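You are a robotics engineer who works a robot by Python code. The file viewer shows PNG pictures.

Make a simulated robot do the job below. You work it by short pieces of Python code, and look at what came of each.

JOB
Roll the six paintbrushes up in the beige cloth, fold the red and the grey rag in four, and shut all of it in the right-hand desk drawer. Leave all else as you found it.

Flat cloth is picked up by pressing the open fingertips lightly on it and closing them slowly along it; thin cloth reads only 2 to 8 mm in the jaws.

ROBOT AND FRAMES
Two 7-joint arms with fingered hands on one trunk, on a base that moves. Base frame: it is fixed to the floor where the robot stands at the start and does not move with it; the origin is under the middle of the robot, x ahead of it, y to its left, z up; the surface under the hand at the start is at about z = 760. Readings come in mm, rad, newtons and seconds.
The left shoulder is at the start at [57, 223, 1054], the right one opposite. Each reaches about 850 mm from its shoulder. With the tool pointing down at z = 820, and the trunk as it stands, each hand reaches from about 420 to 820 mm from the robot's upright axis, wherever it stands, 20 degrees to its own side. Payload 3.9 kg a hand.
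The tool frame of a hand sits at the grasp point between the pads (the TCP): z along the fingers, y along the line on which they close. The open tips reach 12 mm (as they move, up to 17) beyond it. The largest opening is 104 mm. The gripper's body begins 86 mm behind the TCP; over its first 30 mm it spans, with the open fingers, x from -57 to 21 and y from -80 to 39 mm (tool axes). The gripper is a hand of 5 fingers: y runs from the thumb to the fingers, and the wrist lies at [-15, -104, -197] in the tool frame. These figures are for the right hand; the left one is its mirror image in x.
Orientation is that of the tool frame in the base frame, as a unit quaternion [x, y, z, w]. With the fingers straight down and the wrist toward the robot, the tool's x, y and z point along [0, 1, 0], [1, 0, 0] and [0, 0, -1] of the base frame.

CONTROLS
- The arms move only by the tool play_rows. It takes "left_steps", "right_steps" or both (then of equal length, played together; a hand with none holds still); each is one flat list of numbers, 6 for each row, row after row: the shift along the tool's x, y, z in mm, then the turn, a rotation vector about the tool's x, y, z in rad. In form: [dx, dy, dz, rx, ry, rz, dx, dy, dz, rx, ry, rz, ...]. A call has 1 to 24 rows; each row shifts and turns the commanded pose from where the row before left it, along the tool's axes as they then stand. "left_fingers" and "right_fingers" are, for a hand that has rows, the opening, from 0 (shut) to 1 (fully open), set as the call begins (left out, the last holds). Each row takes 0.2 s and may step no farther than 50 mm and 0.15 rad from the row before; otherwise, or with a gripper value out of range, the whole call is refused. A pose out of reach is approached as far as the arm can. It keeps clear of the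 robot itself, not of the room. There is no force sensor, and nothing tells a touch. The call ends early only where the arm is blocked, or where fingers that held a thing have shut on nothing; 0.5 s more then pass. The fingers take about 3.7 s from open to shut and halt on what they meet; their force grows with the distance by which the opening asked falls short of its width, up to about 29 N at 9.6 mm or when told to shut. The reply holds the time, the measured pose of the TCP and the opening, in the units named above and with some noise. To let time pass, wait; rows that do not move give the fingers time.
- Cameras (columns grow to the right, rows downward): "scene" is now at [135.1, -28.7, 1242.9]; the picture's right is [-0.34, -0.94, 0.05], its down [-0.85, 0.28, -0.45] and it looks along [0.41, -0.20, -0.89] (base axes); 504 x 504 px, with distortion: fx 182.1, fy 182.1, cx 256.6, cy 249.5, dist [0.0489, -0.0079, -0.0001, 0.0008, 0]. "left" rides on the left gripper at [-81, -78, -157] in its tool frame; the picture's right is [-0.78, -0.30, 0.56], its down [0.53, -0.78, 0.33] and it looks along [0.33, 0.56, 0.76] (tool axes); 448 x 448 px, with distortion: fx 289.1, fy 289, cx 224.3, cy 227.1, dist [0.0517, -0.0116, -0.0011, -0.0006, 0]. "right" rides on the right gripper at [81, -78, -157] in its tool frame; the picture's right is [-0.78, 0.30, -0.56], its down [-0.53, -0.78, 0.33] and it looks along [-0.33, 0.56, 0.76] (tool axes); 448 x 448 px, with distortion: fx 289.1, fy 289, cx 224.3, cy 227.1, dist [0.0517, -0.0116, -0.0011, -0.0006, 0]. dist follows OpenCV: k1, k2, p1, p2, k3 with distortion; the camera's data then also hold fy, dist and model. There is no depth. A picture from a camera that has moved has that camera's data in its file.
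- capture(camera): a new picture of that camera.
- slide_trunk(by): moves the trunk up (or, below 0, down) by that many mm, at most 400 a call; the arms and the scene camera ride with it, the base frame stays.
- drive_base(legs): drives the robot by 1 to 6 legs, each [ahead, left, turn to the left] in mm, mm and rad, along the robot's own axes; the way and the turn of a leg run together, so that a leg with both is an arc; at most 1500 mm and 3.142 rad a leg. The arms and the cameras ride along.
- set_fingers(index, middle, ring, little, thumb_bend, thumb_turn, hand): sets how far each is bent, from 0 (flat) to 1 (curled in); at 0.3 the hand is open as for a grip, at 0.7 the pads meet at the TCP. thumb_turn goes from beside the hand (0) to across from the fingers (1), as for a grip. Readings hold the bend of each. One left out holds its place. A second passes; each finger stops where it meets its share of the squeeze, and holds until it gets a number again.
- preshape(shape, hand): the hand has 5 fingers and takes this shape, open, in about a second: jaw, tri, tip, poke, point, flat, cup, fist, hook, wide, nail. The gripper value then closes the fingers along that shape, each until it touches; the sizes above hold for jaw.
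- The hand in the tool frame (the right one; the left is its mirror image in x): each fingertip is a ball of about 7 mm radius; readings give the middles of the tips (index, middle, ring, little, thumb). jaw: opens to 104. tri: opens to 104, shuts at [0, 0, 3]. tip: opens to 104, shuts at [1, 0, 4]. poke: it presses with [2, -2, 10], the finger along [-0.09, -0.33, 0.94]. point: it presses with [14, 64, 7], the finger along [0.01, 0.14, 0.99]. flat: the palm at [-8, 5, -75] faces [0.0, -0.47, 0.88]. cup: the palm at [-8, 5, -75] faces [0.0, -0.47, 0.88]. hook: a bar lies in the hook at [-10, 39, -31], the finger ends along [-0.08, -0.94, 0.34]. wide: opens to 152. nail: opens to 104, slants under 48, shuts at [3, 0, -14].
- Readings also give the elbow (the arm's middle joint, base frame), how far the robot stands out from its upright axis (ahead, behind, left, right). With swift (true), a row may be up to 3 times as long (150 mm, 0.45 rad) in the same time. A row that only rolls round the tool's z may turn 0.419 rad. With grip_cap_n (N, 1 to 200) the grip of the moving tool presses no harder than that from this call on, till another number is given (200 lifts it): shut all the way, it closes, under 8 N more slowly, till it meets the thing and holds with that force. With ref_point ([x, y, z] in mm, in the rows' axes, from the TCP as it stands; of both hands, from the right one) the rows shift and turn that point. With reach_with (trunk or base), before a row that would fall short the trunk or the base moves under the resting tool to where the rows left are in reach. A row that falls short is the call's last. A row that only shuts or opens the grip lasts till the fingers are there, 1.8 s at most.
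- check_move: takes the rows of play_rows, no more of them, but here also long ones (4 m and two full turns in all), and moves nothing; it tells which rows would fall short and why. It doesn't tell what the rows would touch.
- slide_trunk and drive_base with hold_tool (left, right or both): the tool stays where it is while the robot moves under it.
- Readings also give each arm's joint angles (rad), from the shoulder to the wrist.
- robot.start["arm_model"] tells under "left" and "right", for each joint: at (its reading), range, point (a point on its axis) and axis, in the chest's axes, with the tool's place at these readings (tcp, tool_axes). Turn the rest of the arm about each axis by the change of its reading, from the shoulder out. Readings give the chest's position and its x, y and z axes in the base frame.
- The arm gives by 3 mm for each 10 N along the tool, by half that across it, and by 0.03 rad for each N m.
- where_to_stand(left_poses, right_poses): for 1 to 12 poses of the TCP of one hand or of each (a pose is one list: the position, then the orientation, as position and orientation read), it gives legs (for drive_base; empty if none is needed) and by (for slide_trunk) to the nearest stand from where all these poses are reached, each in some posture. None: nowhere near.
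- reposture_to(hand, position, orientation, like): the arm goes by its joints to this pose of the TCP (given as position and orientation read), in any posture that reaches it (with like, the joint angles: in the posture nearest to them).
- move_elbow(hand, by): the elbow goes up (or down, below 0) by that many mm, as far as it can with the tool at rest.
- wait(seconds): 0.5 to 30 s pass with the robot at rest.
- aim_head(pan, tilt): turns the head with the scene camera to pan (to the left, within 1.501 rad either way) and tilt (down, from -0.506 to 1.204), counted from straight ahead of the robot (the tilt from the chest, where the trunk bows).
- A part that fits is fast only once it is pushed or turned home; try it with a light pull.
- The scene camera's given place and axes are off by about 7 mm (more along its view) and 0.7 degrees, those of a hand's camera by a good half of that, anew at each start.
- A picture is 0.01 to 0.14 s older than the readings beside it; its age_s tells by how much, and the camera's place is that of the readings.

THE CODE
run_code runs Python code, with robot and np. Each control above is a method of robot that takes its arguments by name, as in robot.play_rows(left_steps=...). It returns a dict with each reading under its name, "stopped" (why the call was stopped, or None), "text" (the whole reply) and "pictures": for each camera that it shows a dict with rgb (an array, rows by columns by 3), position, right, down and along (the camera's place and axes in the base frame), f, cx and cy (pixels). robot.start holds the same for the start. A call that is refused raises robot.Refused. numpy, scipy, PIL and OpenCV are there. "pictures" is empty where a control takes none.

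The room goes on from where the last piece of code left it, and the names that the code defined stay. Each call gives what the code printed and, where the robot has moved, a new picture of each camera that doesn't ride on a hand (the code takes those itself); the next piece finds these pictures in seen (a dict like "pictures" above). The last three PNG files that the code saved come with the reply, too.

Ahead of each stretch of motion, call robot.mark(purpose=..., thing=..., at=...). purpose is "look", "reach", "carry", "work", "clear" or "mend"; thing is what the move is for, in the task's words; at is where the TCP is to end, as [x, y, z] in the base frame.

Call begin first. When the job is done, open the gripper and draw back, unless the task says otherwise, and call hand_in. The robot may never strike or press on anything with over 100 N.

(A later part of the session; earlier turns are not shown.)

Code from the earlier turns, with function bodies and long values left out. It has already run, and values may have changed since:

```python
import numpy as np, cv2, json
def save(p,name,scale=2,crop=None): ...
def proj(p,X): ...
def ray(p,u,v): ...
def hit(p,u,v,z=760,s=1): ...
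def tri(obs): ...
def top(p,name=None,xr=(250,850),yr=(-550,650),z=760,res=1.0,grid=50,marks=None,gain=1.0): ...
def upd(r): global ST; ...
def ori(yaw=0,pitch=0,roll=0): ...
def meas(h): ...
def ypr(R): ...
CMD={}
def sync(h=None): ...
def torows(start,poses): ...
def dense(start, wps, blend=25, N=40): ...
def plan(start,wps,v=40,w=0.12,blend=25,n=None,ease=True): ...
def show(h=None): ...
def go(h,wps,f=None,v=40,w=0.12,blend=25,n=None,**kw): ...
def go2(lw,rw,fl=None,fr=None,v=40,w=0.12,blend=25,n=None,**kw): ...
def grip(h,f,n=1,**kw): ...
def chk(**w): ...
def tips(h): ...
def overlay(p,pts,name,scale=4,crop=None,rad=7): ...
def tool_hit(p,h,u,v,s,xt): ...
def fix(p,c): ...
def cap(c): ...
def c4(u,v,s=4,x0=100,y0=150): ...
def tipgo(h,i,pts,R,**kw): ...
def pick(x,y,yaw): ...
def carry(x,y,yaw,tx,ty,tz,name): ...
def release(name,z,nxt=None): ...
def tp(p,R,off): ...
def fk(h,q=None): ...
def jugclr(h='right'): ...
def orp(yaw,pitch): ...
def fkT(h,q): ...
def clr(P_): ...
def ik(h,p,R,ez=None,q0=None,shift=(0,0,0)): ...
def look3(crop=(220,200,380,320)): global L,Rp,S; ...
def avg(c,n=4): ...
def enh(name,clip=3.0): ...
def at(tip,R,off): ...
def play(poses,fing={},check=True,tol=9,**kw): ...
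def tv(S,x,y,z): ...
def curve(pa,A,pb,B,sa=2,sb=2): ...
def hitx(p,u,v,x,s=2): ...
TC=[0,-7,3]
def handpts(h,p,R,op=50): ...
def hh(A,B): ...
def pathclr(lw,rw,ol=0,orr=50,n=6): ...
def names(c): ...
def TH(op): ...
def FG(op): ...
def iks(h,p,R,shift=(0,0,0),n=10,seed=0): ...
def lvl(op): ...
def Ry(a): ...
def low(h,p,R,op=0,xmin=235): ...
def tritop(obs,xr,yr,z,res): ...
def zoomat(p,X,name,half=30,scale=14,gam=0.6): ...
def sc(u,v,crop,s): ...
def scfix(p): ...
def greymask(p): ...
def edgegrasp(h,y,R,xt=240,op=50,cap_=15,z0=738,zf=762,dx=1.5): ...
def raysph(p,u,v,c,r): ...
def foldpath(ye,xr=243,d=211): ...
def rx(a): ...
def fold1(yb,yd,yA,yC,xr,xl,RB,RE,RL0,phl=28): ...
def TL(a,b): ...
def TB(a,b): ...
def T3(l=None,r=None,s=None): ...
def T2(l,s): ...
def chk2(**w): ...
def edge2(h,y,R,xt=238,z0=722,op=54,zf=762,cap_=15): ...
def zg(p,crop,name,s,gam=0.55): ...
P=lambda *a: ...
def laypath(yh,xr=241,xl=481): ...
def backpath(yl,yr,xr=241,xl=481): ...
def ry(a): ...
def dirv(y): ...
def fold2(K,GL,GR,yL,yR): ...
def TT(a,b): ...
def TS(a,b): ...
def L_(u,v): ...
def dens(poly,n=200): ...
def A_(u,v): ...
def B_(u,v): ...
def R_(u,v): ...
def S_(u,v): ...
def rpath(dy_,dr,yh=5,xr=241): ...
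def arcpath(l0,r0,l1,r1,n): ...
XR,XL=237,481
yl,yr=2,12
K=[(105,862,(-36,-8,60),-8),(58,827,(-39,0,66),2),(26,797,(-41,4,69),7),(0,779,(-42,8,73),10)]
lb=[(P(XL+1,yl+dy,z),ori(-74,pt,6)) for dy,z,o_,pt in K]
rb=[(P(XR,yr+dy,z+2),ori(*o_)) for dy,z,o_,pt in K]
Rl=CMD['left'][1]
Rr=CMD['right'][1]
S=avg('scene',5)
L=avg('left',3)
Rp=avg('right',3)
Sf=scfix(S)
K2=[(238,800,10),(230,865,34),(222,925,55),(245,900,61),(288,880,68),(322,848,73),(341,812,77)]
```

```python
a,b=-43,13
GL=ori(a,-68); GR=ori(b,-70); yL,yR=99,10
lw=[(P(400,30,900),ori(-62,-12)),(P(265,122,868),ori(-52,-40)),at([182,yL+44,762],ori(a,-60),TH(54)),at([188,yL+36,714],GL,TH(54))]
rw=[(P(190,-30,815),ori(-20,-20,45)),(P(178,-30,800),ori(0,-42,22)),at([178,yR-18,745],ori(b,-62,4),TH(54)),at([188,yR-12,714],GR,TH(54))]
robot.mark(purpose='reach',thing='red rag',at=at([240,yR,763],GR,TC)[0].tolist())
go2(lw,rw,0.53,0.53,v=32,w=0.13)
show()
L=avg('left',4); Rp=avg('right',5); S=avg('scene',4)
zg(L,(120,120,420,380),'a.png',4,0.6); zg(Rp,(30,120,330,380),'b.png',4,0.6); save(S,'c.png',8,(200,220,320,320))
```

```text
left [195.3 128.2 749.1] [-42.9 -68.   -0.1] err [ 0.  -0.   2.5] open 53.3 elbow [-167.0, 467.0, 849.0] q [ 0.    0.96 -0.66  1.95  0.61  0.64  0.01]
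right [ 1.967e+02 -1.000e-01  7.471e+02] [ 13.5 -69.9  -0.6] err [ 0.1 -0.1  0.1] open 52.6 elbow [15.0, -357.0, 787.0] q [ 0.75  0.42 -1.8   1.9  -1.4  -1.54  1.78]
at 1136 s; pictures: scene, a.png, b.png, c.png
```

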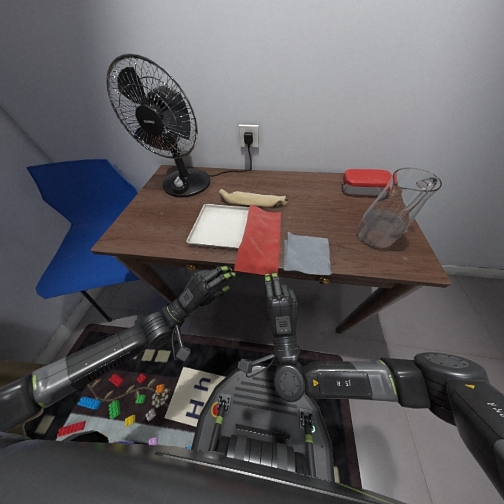

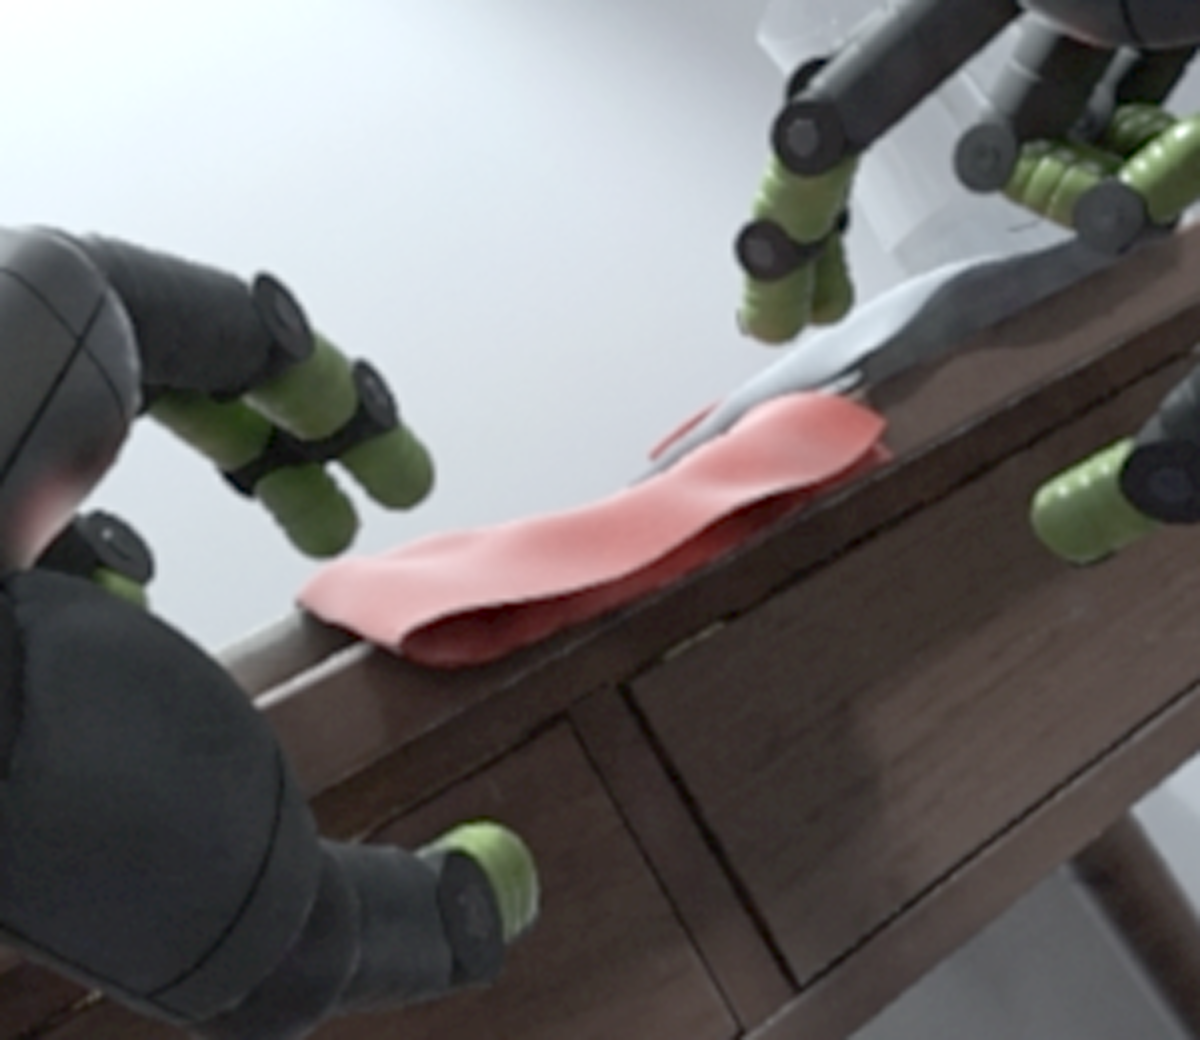

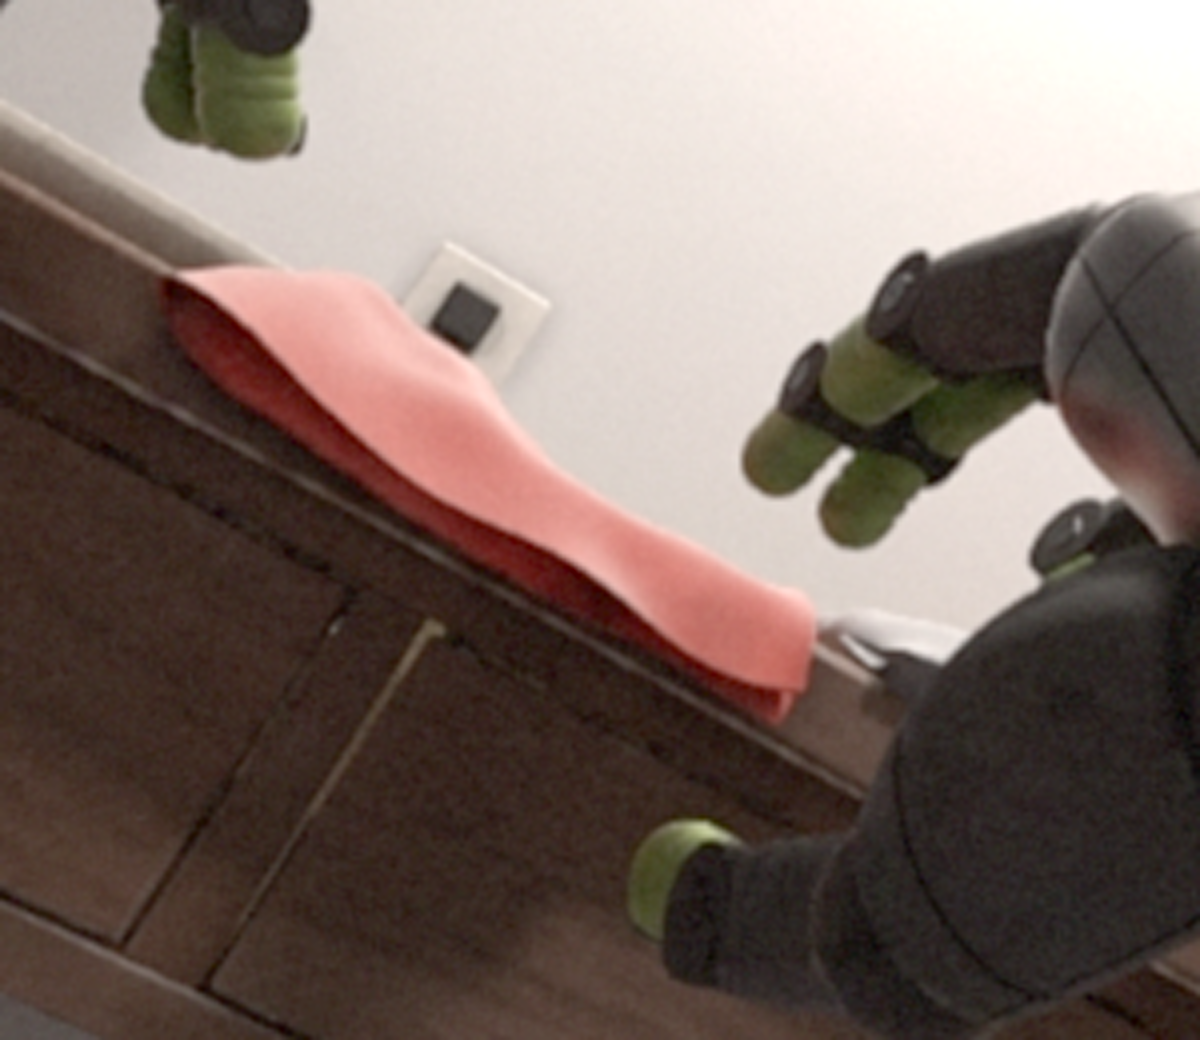

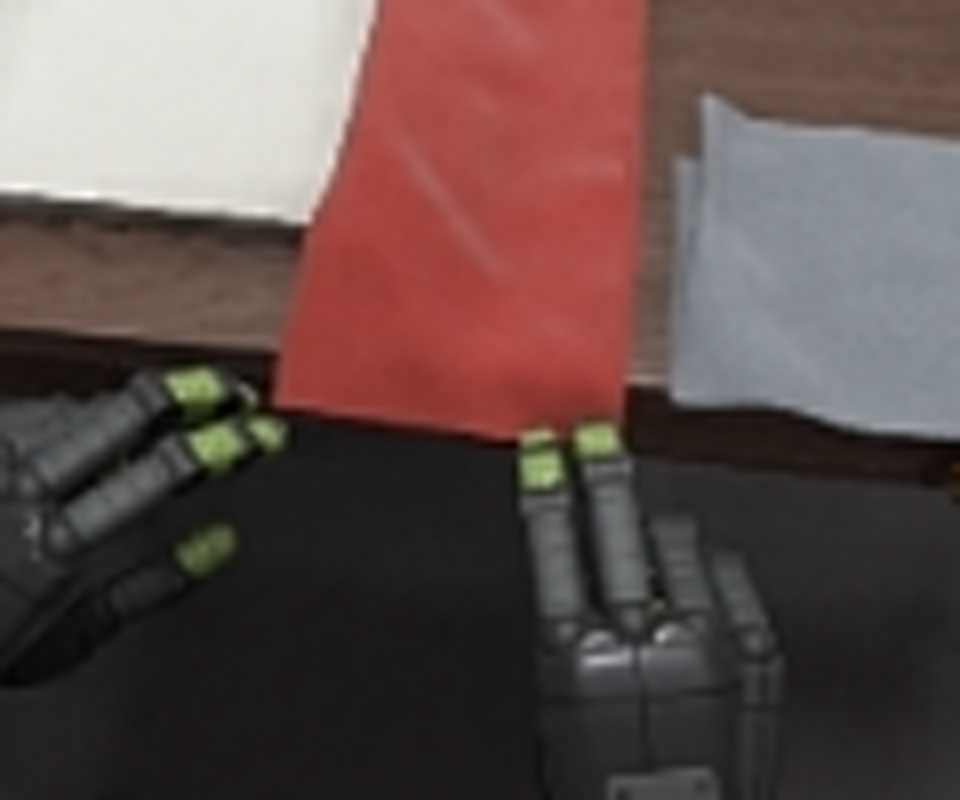

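```python
def L_(u,v): return (L,*sc(u,v,(120,120),4),1)
def R_(u,v): return (Rp,*sc(u,v,(30,120),4),1)
for n,ob in dict(loop=[L_(402,643),R_(165,280)],lowloop=[L_(455,668),R_(195,355)],lowc=[L_(893,460),R_(778,725)],upc=[L_(887,423),R_(805,690)],d1=[L_(622,688),R_(435,625)],d2=[L_(568,716),R_(355,592)]).items():
    X,e=tri(ob); print(n,X.round(),np.round(e,1))
pa=dens([(455,668),(520,650),(600,615),(700,568),(800,510),(893,462)])
for b in [(250,410),(350,478),(450,545),(560,605),(680,672),(740,708)]:
    res=[tri([R_(*b),L_(*a)]) for a in pa]; i=np.argmin([sum(r[1]) for r in res]); print(b,pa[i].round(),res[i][0].round(),np.round(res[i][1],1))
print(tips('left'),tips('right'))
yL,yR=97,2
path=[(225,714),(244,718),(241,732),(238,744),(239.5,753)]
gl=[at([x,yL+(14 if x==225 else 0),z],GL,TH(54)) for x,z in path]; gr=[at([x,yR-(4 if x==225 else 0),z],GR,TH(54)) for x,z in path]
fl,fr=fold2(K2,GL,GR,yL,yR)
print(chk2(left=gl+[at([240,yL,763],GL,TC)]+fl,right=gr+[at([240,yR,763],GR,TC)]+fr))
```

```text
loop [220. 119. 755.] [0.5 0.5]
lowloop [227. 110. 747.] [0.7 0.7]
lowc [238. -15. 742.] [0.8 0.8]
upc [233. -16. 750.] [0.8 0.8]
d1 [287.  54. 726.] [0.9 0.9]
d2 [283.  72. 725.] [0.6 0.6]
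(250, 410) [500. 656.] [232.  99. 745.] [0. 0.]
(350, 478) [536. 643.] [254.  82. 744.] [0. 0.]
(450, 545) [726. 553.] [211.  55. 740.] [0. 0.]
(560, 605) [800. 510.] [212.  34. 741.] [0. 0.]
(680, 672) [483. 660.] [687. -62. 762.] [0. 0.]
(740, 708) [479. 661.] [ 993. -168.  774.] [0.1 0.1]
[[201.5 111.  778. ]
 [213.  123.9 778.4]
 [172.4 183.1 763.5]
 [175.6 194.8 764.6]
 [188.  134.8 715.9]] [[209.   12.7 778.7]
 [214.2  -5.9 777.9]
 [149.3 -36.2 760.3]
 [145.  -50.  761.3]
 [188.   -2.1 713.5]]
every row is in reach
at 1136 s; pictures: scene
```

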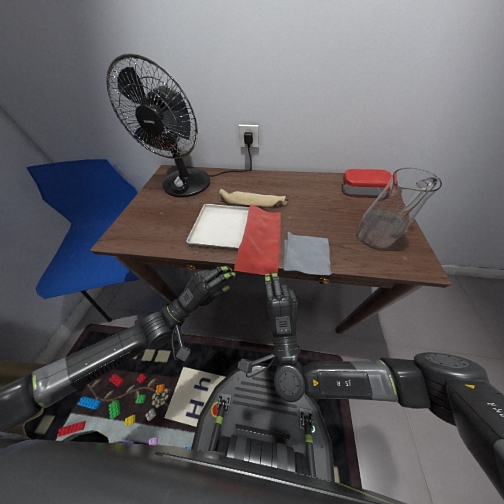

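```python
yL,yR=100,0
path=[(222,719),(248,720),(247,725),(241,733),(238,744),(240,753)]
gl=[at([x,yL+(16 if x==222 else 0),z+1],GL,TH(54)) for x,z in path]; gr=[at([x,yR,z],GR,TH(54)) for x,z in path]
robot.mark(purpose='reach',thing='red rag',at=at([241,yR,763],GR,TC)[0].tolist())
go2(gl,gr,v=8,blend=4)
print(tips('left')[4],tips('right')[4])
L=avg('left',3); Rp=avg('right',4)
zg(L,(120,150,420,400),'a.png',4,0.6); zg(Rp,(30,150,330,400),'b.png',4,0.6)
```

```text
[240.2 100.3 754.9] [ 2.401e+02 -4.000e-01  7.524e+02]
at 1139 s; pictures: scene, a.png, b.png
```

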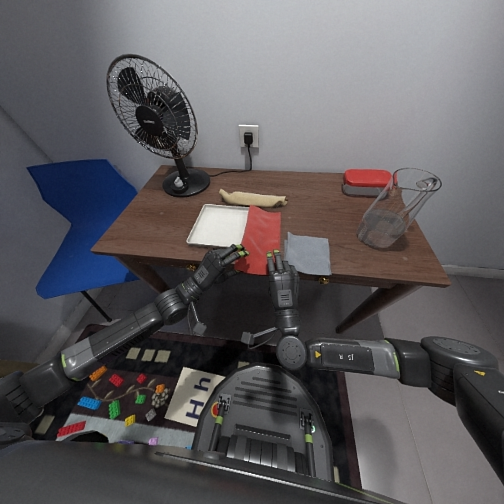

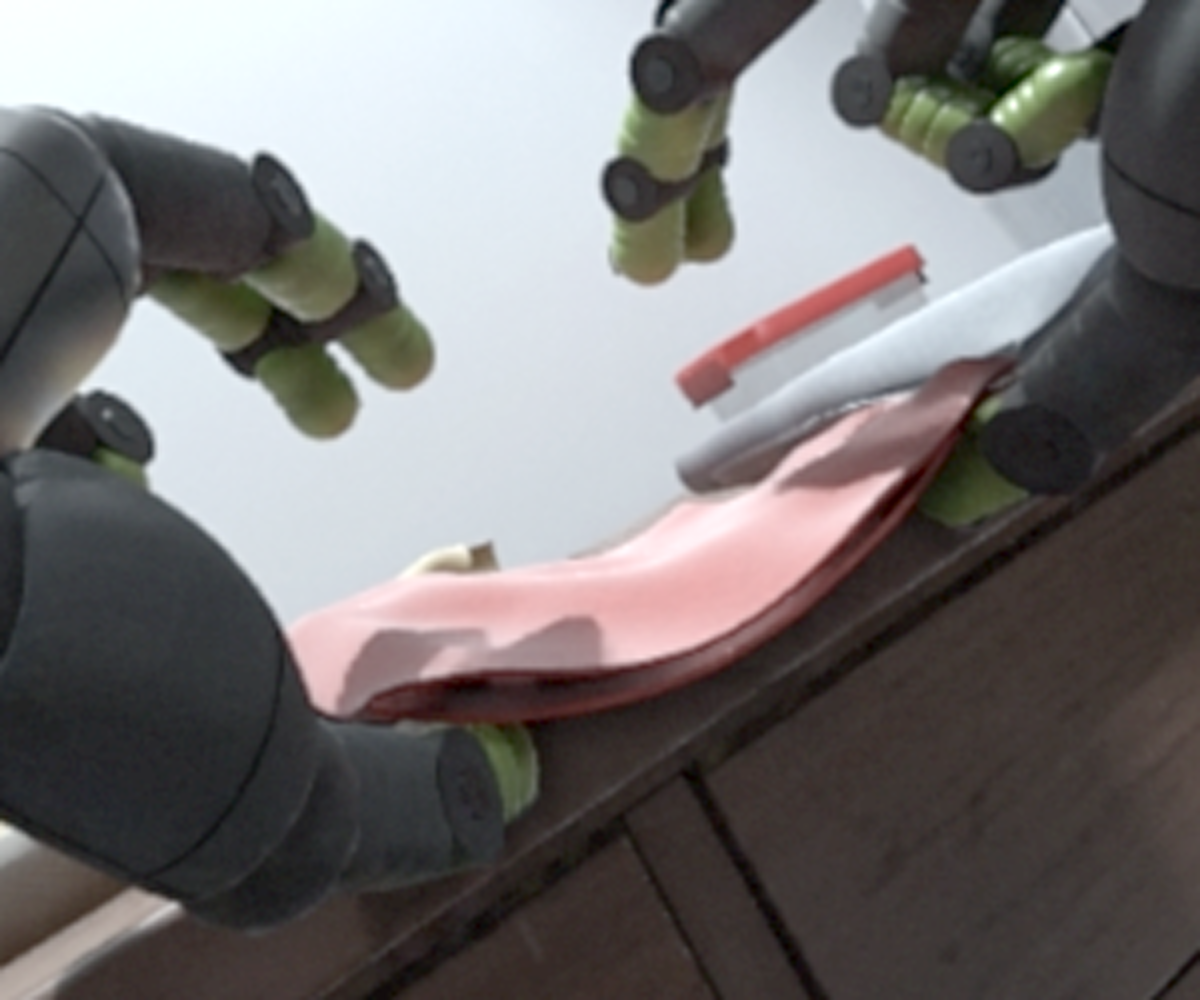

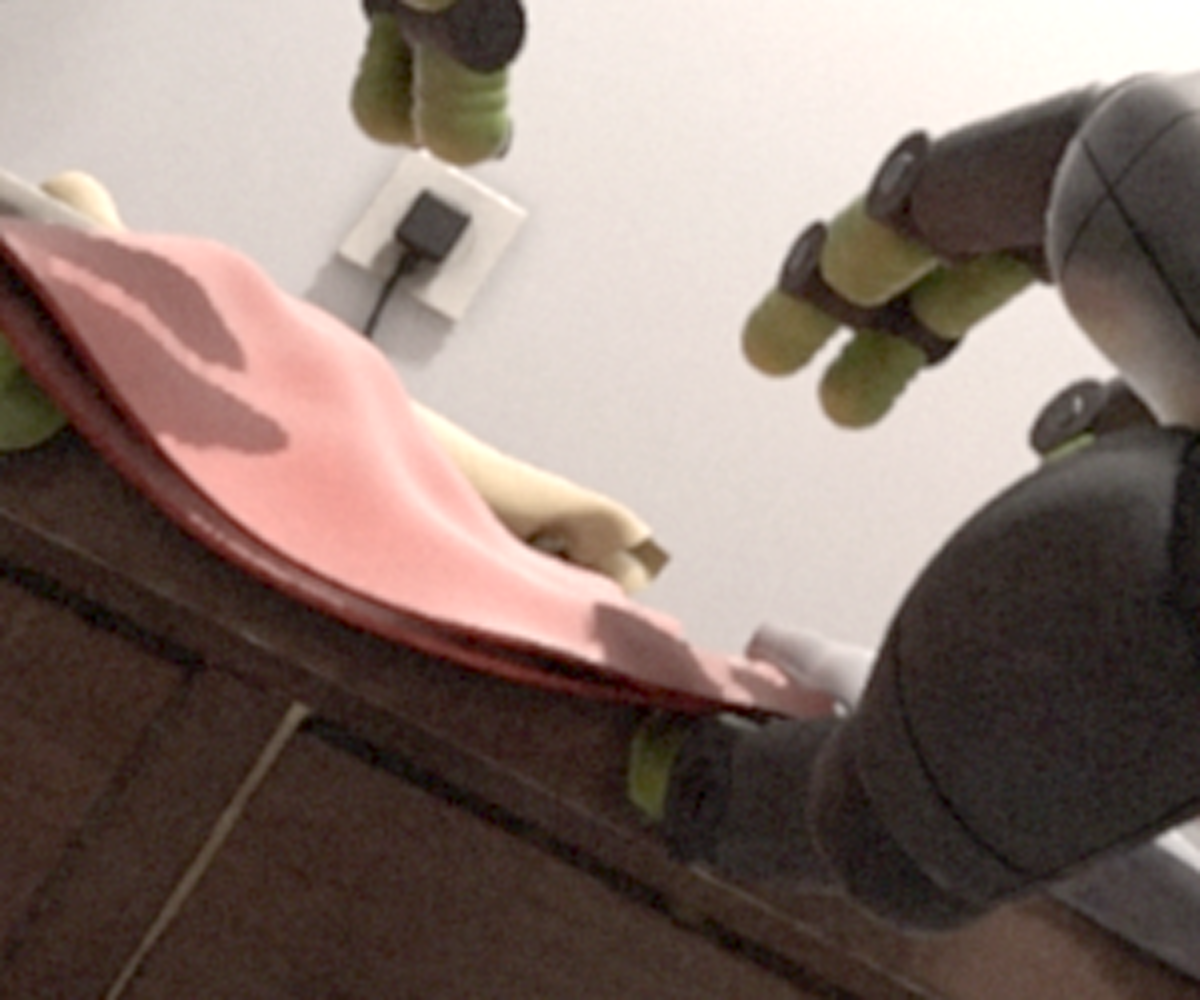

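```python
n=8; rows={}
for h,Rr,y in (('left',GL,yL),('right',GR,yR)):
    p0=CMD[h][0]; p1=at([240.5,y,764],Rr,TC)[0]
    rows[h]=[(p0+(p1-p0)*min(1,(i+1)/n),Rr) for i in range(n+3)]
play(rows,{'left':0,'right':0},grip_cap_n=15)
show()
for h in ('left','right'):
    T=tips(h); print(np.linalg.norm(T[:2]-T[4],axis=1))
L=avg('left',3); Rp=avg('right',4); S=avg('scene',4); Sf=scfix(S)
zg(L,(120,150,420,400),'a.png',3,0.6); zg(Rp,(30,150,330,400),'b.png',3,0.6); top(Sf,'c.png',(180,620),(-200,320),762,0.5)
fl,fr=fold2(K2,GL,GR,yL,yR); print(chk2(left=fl,right=fr))
```

```text
left [240.3 100.  773.7] [-42.6 -68.   -0.3] err [-0.1 -0.1  2.1] open 0.0 elbow [-138.0, 447.0, 825.0] q [ 0.15  0.87 -0.66  1.95  0.6   0.47  0.04]
right [ 2.397e+02 -1.000e-01  7.713e+02] [ 13.5 -69.9  -0.6] err [-0.4 -0.  -0.3] open 0.0 elbow [36.0, -360.0, 803.0] q [ 0.83  0.44 -1.73  1.91 -1.3  -1.47  1.78]
[17.7428859  16.20061727]
[14.51723114 15.01132906]
every row is in reach
at 1143 s; pictures: scene, a.png, b.png, c.png
```

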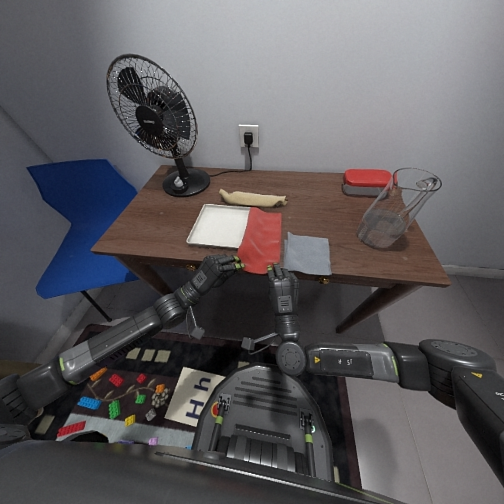

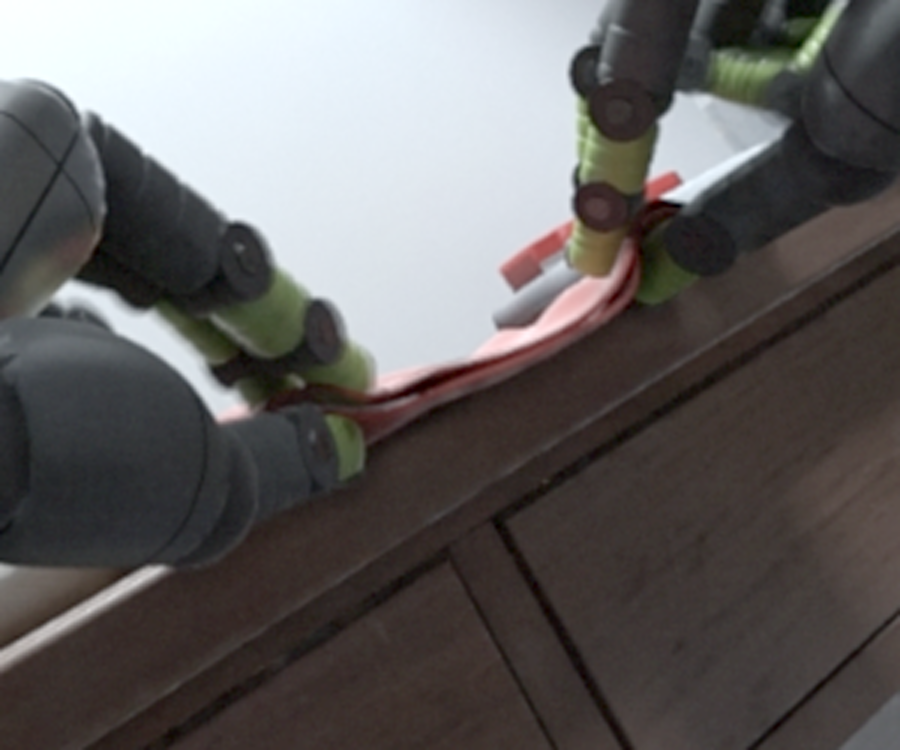

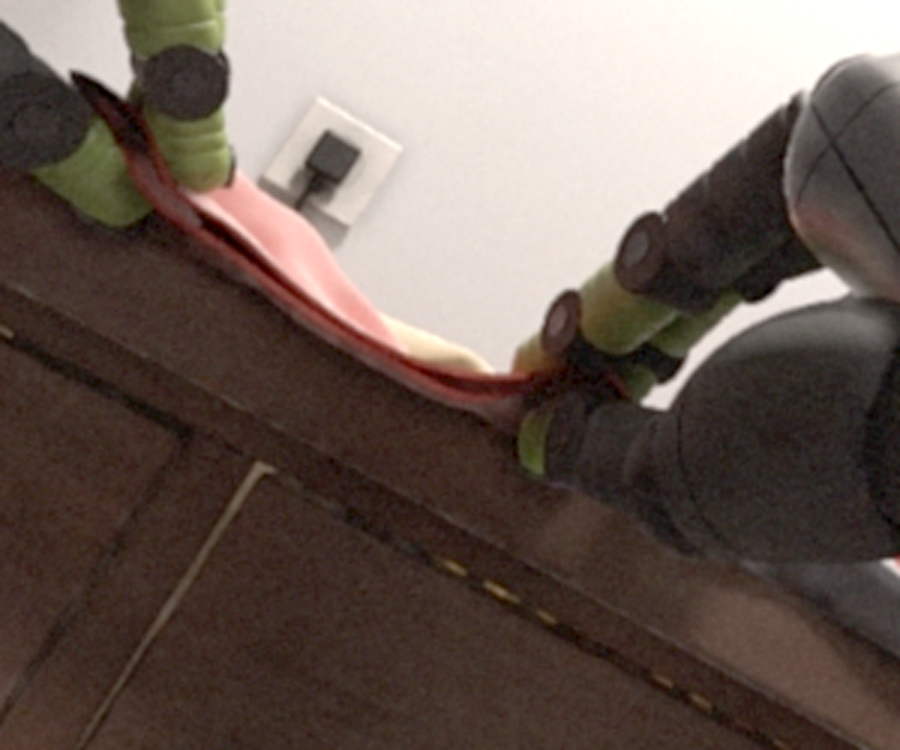

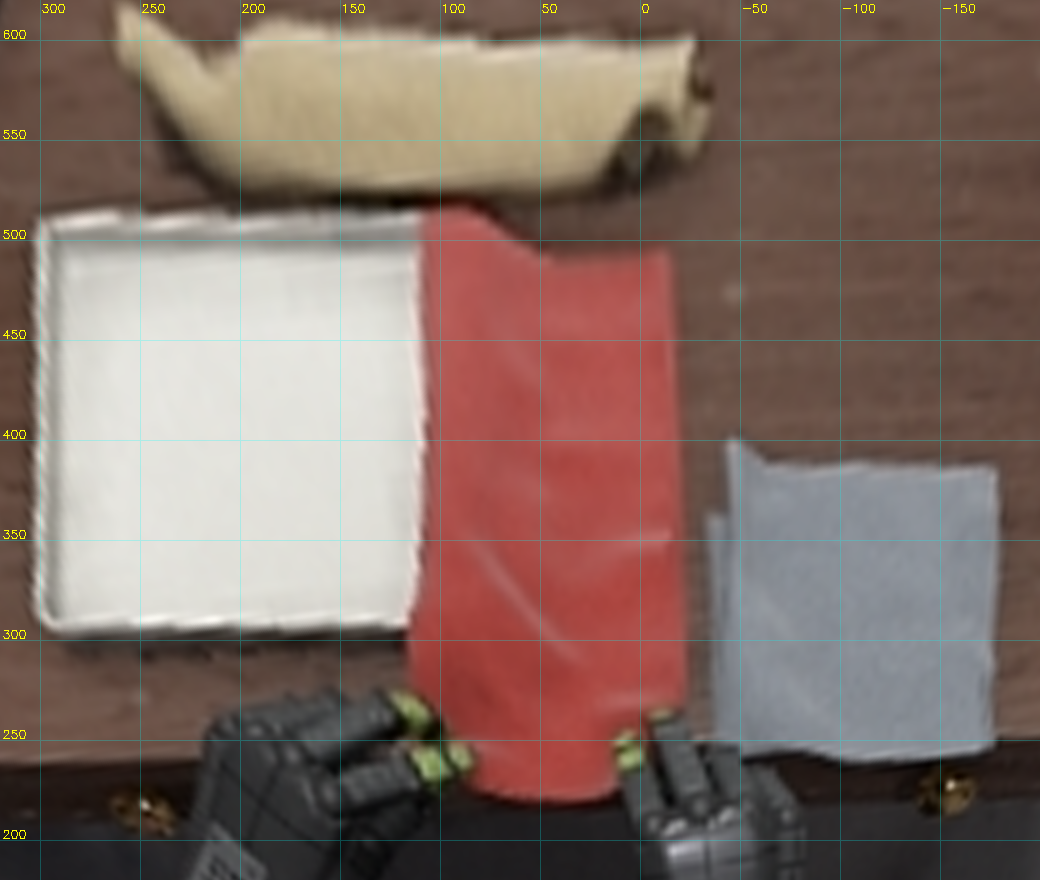

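```python
K=[(237,800,10),(227,865,34),(214,925,55)]
fl,fr=fold2(K,GL,GR,yL,yR); print(chk2(left=fl,right=fr))
robot.mark(purpose='work',thing='red rag',at=[330,yR,812])
go2(fl,fr,v=16,w=0.1,blend=15)
show()
for h in ('left','right'):
    T=tips(h); print(np.linalg.norm(T[:2]-T[4],axis=1))
L=avg('left',3); Rp=avg('right',4); S=avg('scene',4); Sf=scfix(S)
save(L,'a.png',2); save(Rp,'b.png',2); top(Sf,'c.png',(180,620),(-200,320),762,0.5)
```

```text
every row is in reach
left [220.6 101.1 930.4] [-15.4 -18.1 -35.6] err [0.4 1.  0.9] open 0.0 elbow [-40.0, 442.0, 848.0] q [ 0.59  0.82 -0.19  2.4   1.13 -1.15  0.78]
right [2.195e+02 5.000e-01 9.286e+02] [  4.3 -15.3  11.2] err [-0.5  0.6 -1.1] open 0.0 elbow [140.0, -302.0, 904.0] q [ 1.25  0.24 -1.01  2.34  0.41 -2.    1.32]
[13.73207923 14.80033783]
[13.62093976 14.76346843]
at 1146 s; pictures: scene, a.png, b.png, c.png
```

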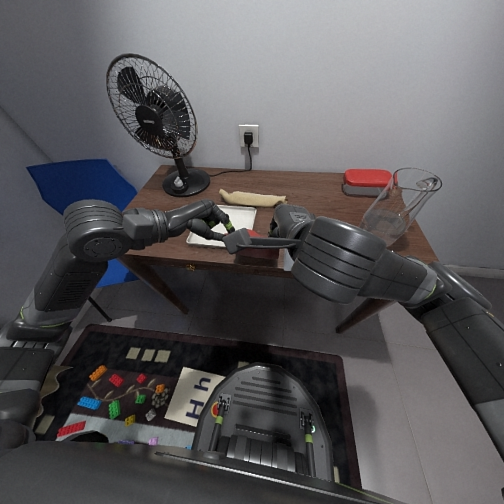

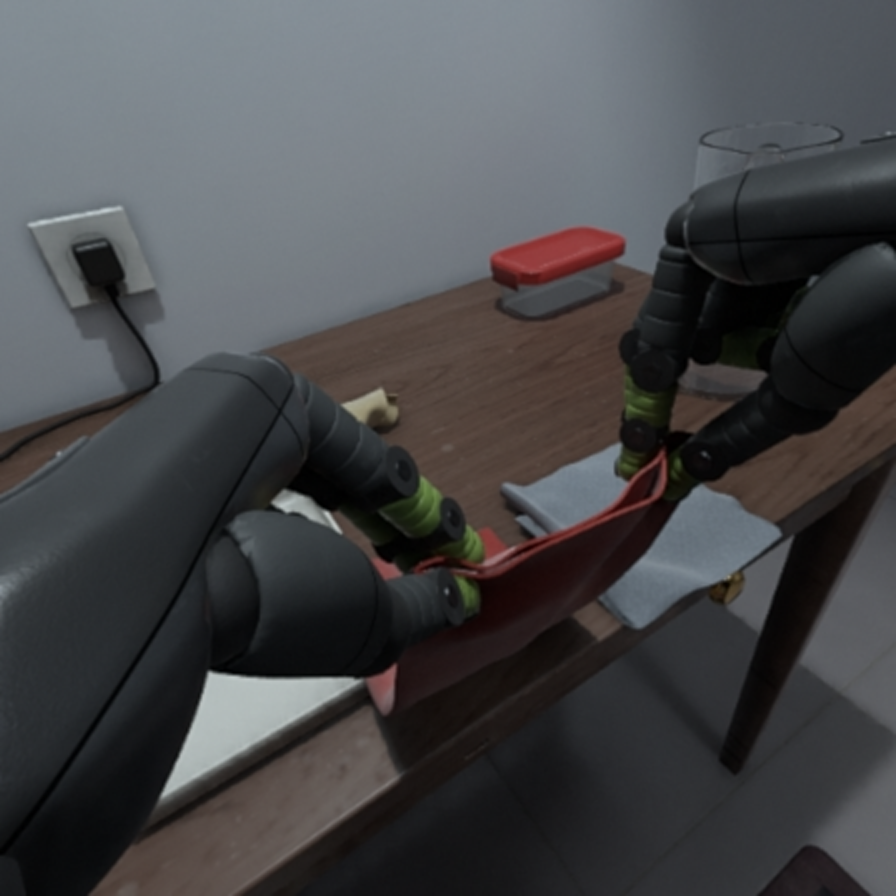

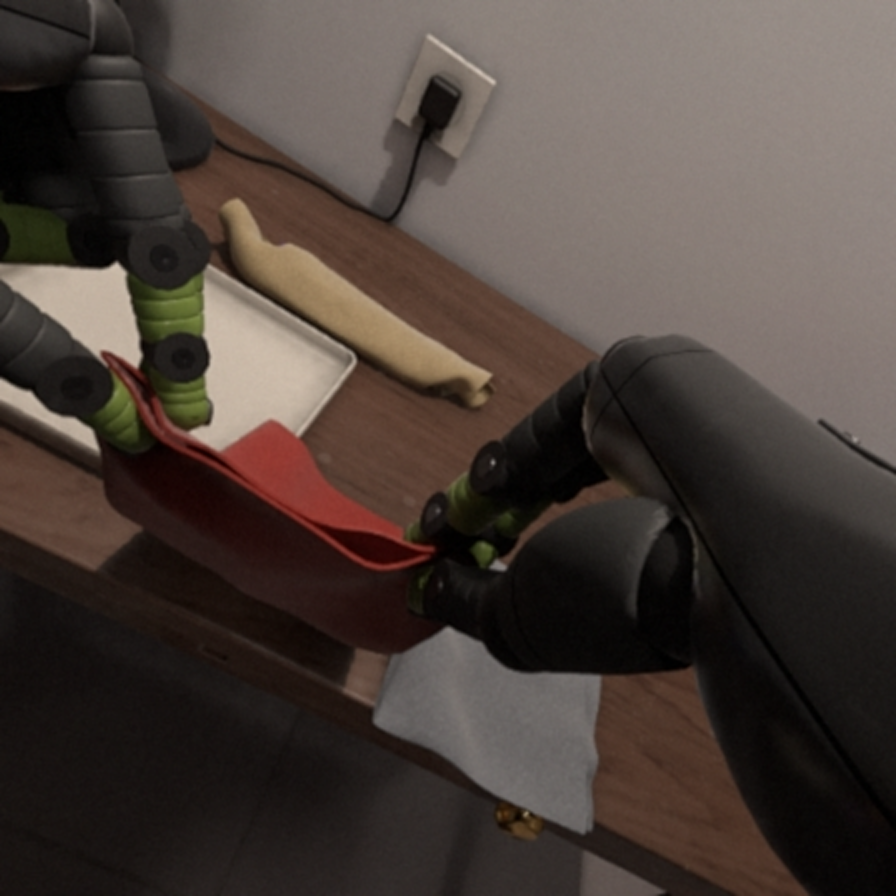

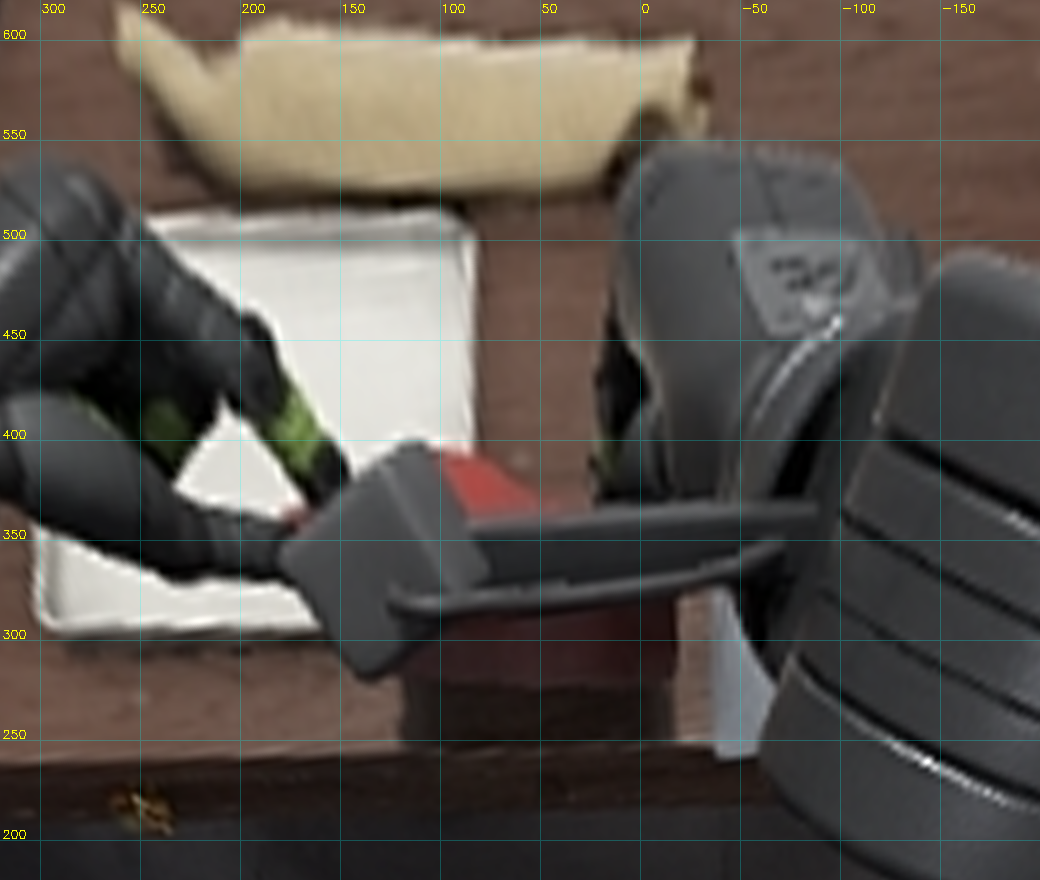

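```python
print('L corner',hit(Rp,272,420,782,2).round(),hit(Rp,272,420,775,2).round(),'rim',hit(Rp,305,445,780,2).round(),'mid',hit(Rp,335,488,763,2).round(),hit(Rp,400,528,763,2).round())
print('R corner',hit(L,490,528,763,2).round())
print('tray',hit(Rp,355,358,777,2).round())
zg(Rp,(90,190,240,300),'a.png',7,0.7); zg(L,(190,240,290,300),'b.png',9,0.7)
```

```text
L corner [384. 109. 782.] [391. 110. 775.] rim [381.  81. 780.] mid [376.  49. 763.] [373.  -4. 763.]
R corner [373. -14. 763.]
tray [500.  92. 777.]
at 1146 s; pictures: a.png, b.png
```

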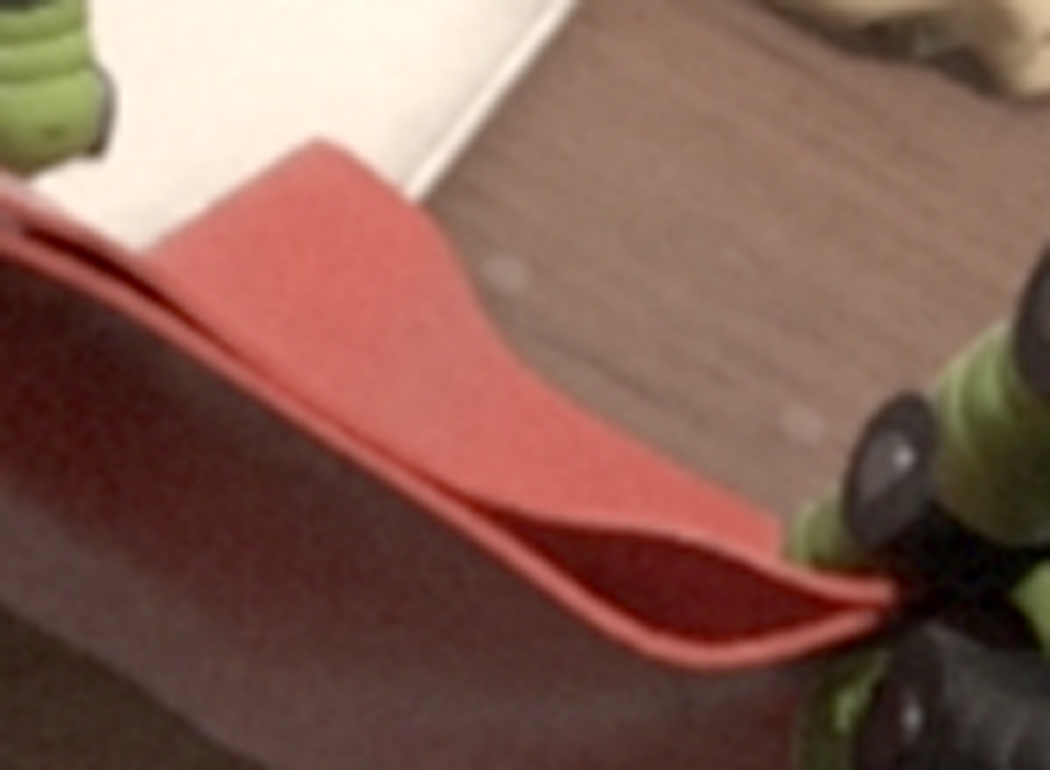

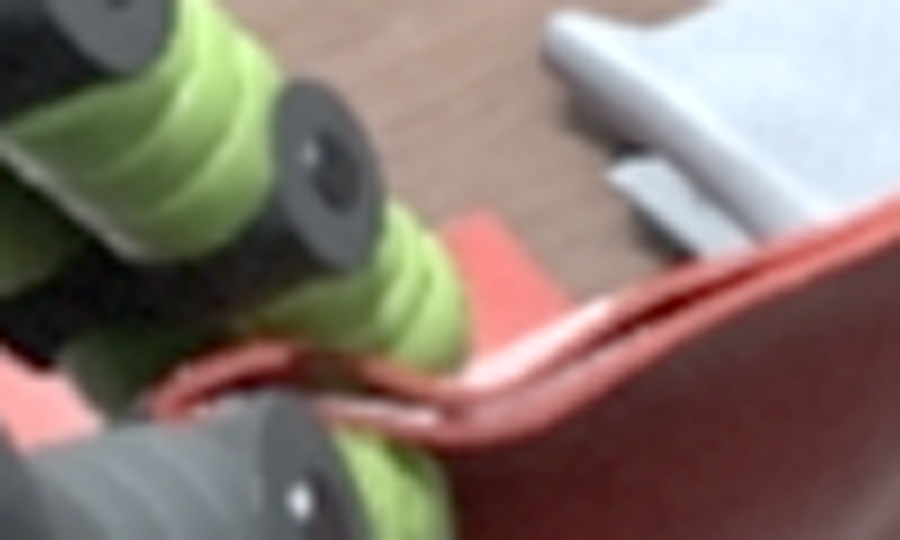

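```python
Ka=[(198,925,50)]
fl,fr=fold2(Ka,GL,GR,yL,yR)
Kb=[(228,898,58),(268,877,66),(304,847,72),(325,812,76)]
fl2,fr2=fold2(Kb,GL,GR,yL-2,yR)
fl2=[(p+P(2*i+2,0,4*i+2),R) for i,(p,R) in enumerate(fl2)]
print(chk2(left=fl+fl2,right=fr+fr2),min(pathclr(fl+fl2,fr+fr2,0,0)))
go2(fl,fr,v=10,w=0.1)
L=avg('left',3); Rp=avg('right',4)
zg(Rp,(90,190,240,320),'a.png',7,0.7); zg(L,(190,220,300,300),'b.png',9,0.7)
```

```text
every row is in reach 67
at 1148 s; pictures: scene, a.png, b.png
```

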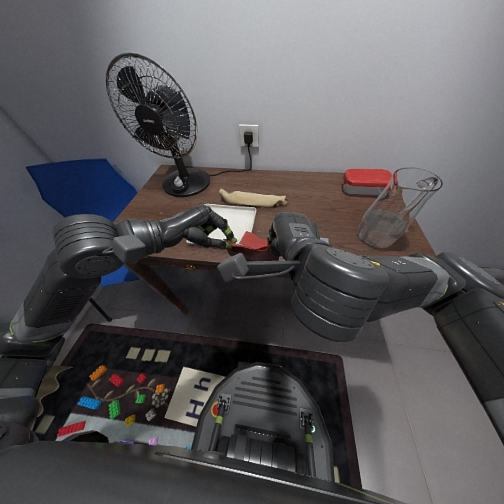

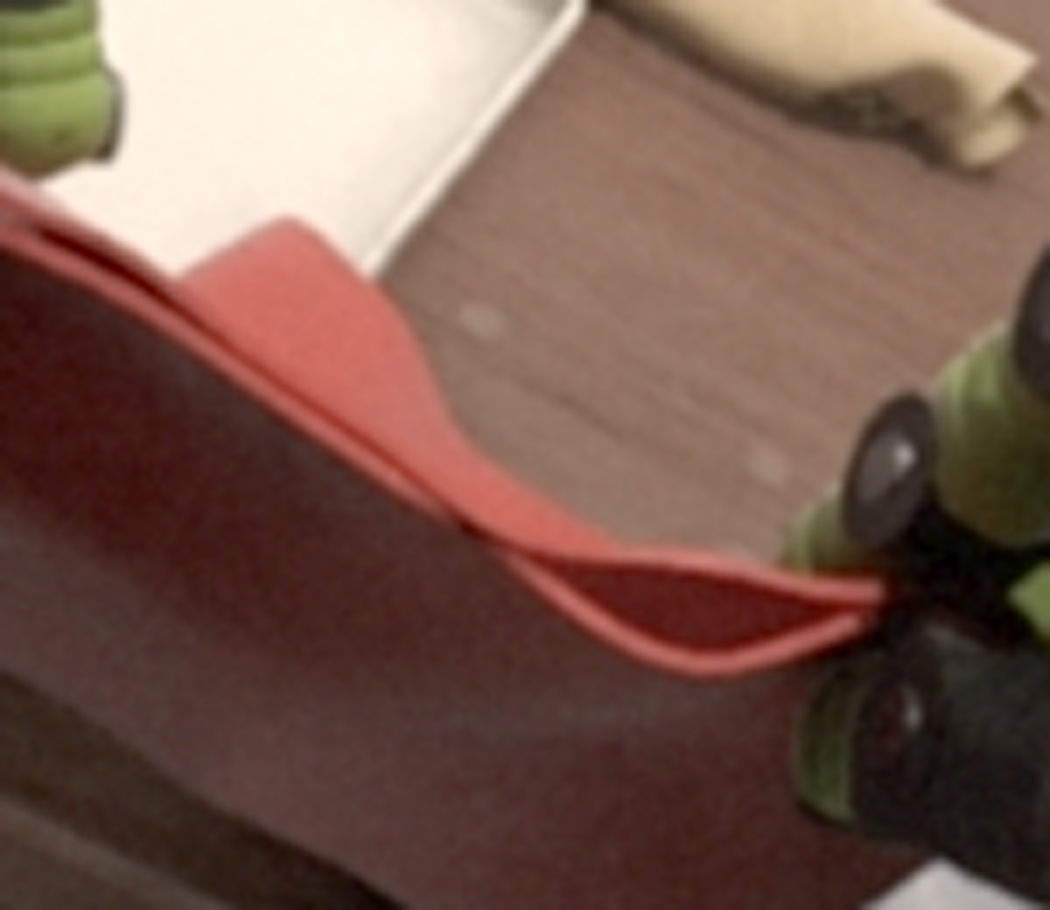

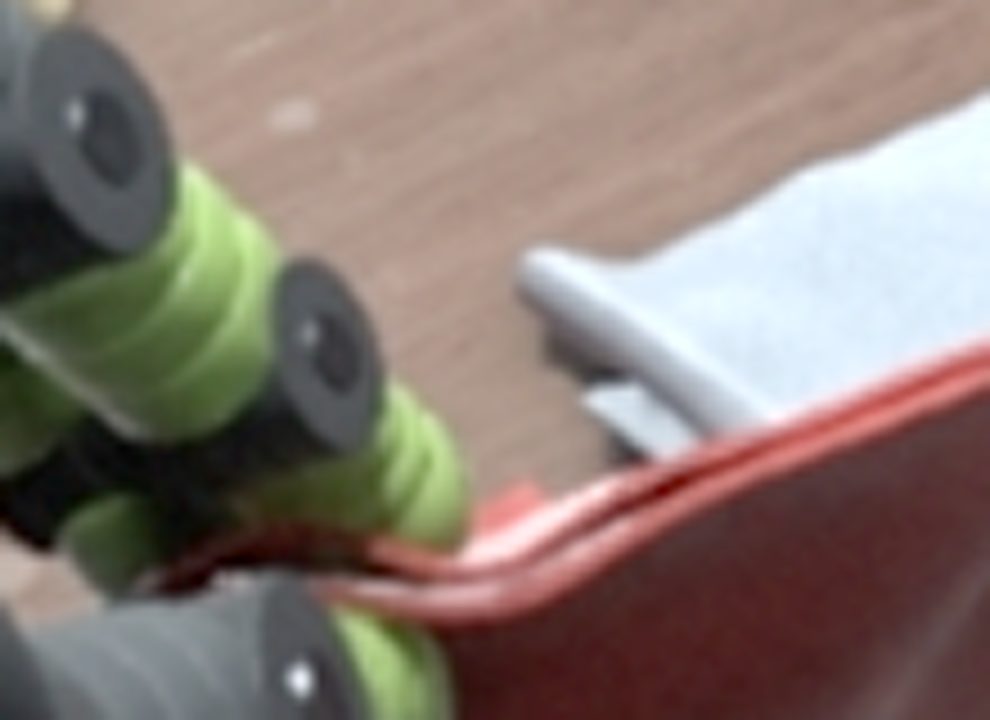

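```python
cl_=hit(Rp,*sc(285,218,(90,190),7),782); cm=hit(Rp,*sc(480,458,(90,190),7),763); crr=hit(L,*sc(522,483,(190,220),9),763); print(cl_.round(),cm.round(),crr.round())
xe=crr[0]-34
Kb=[(230,898,58),(270,877,66),(xe-21,847,72),(xe,812,76)]
fl2,fr2=fold2(Kb,GL,GR,yL-3,yR)
fl2=[(p+P(1.5*i+1.5,0,4*i+2),R) for i,(p,R) in enumerate(fl2)]
robot.mark(purpose='work',thing='red rag',at=fr2[-1][0].tolist())
go2(fl2,fr2,v=14,w=0.1,blend=12)
show()
L=avg('left',3); Rp=avg('right',4); S=avg('scene',4); Sf=scfix(S)
save(L,'a.png',2); save(Rp,'b.png',2); top(Sf,'c.png',(180,620),(-200,320),762,0.5)
```

```text
[372. 108. 782.] [360.  52. 763.] [361. -15. 763.]
left [339.7  96.5 829.5] [-14.9   2.3 -41.5] err [-0.5 -0.6  1.5] open 0.0 elbow [34.0, 384.0, 841.0] q [ 0.83  0.6  -0.45  1.74  1.24 -1.23  0.56]
right [ 3.334e+02 -1.000e-01  8.137e+02] [ 4.6  5.5 12.5] err [-0.7 -0.  -0.5] open 0.0 elbow [131.0, -320.0, 895.0] q [ 1.21  0.3  -1.02  1.74  0.68 -1.55  1.12]
at 1151 s; pictures: scene, a.png, b.png, c.png
```

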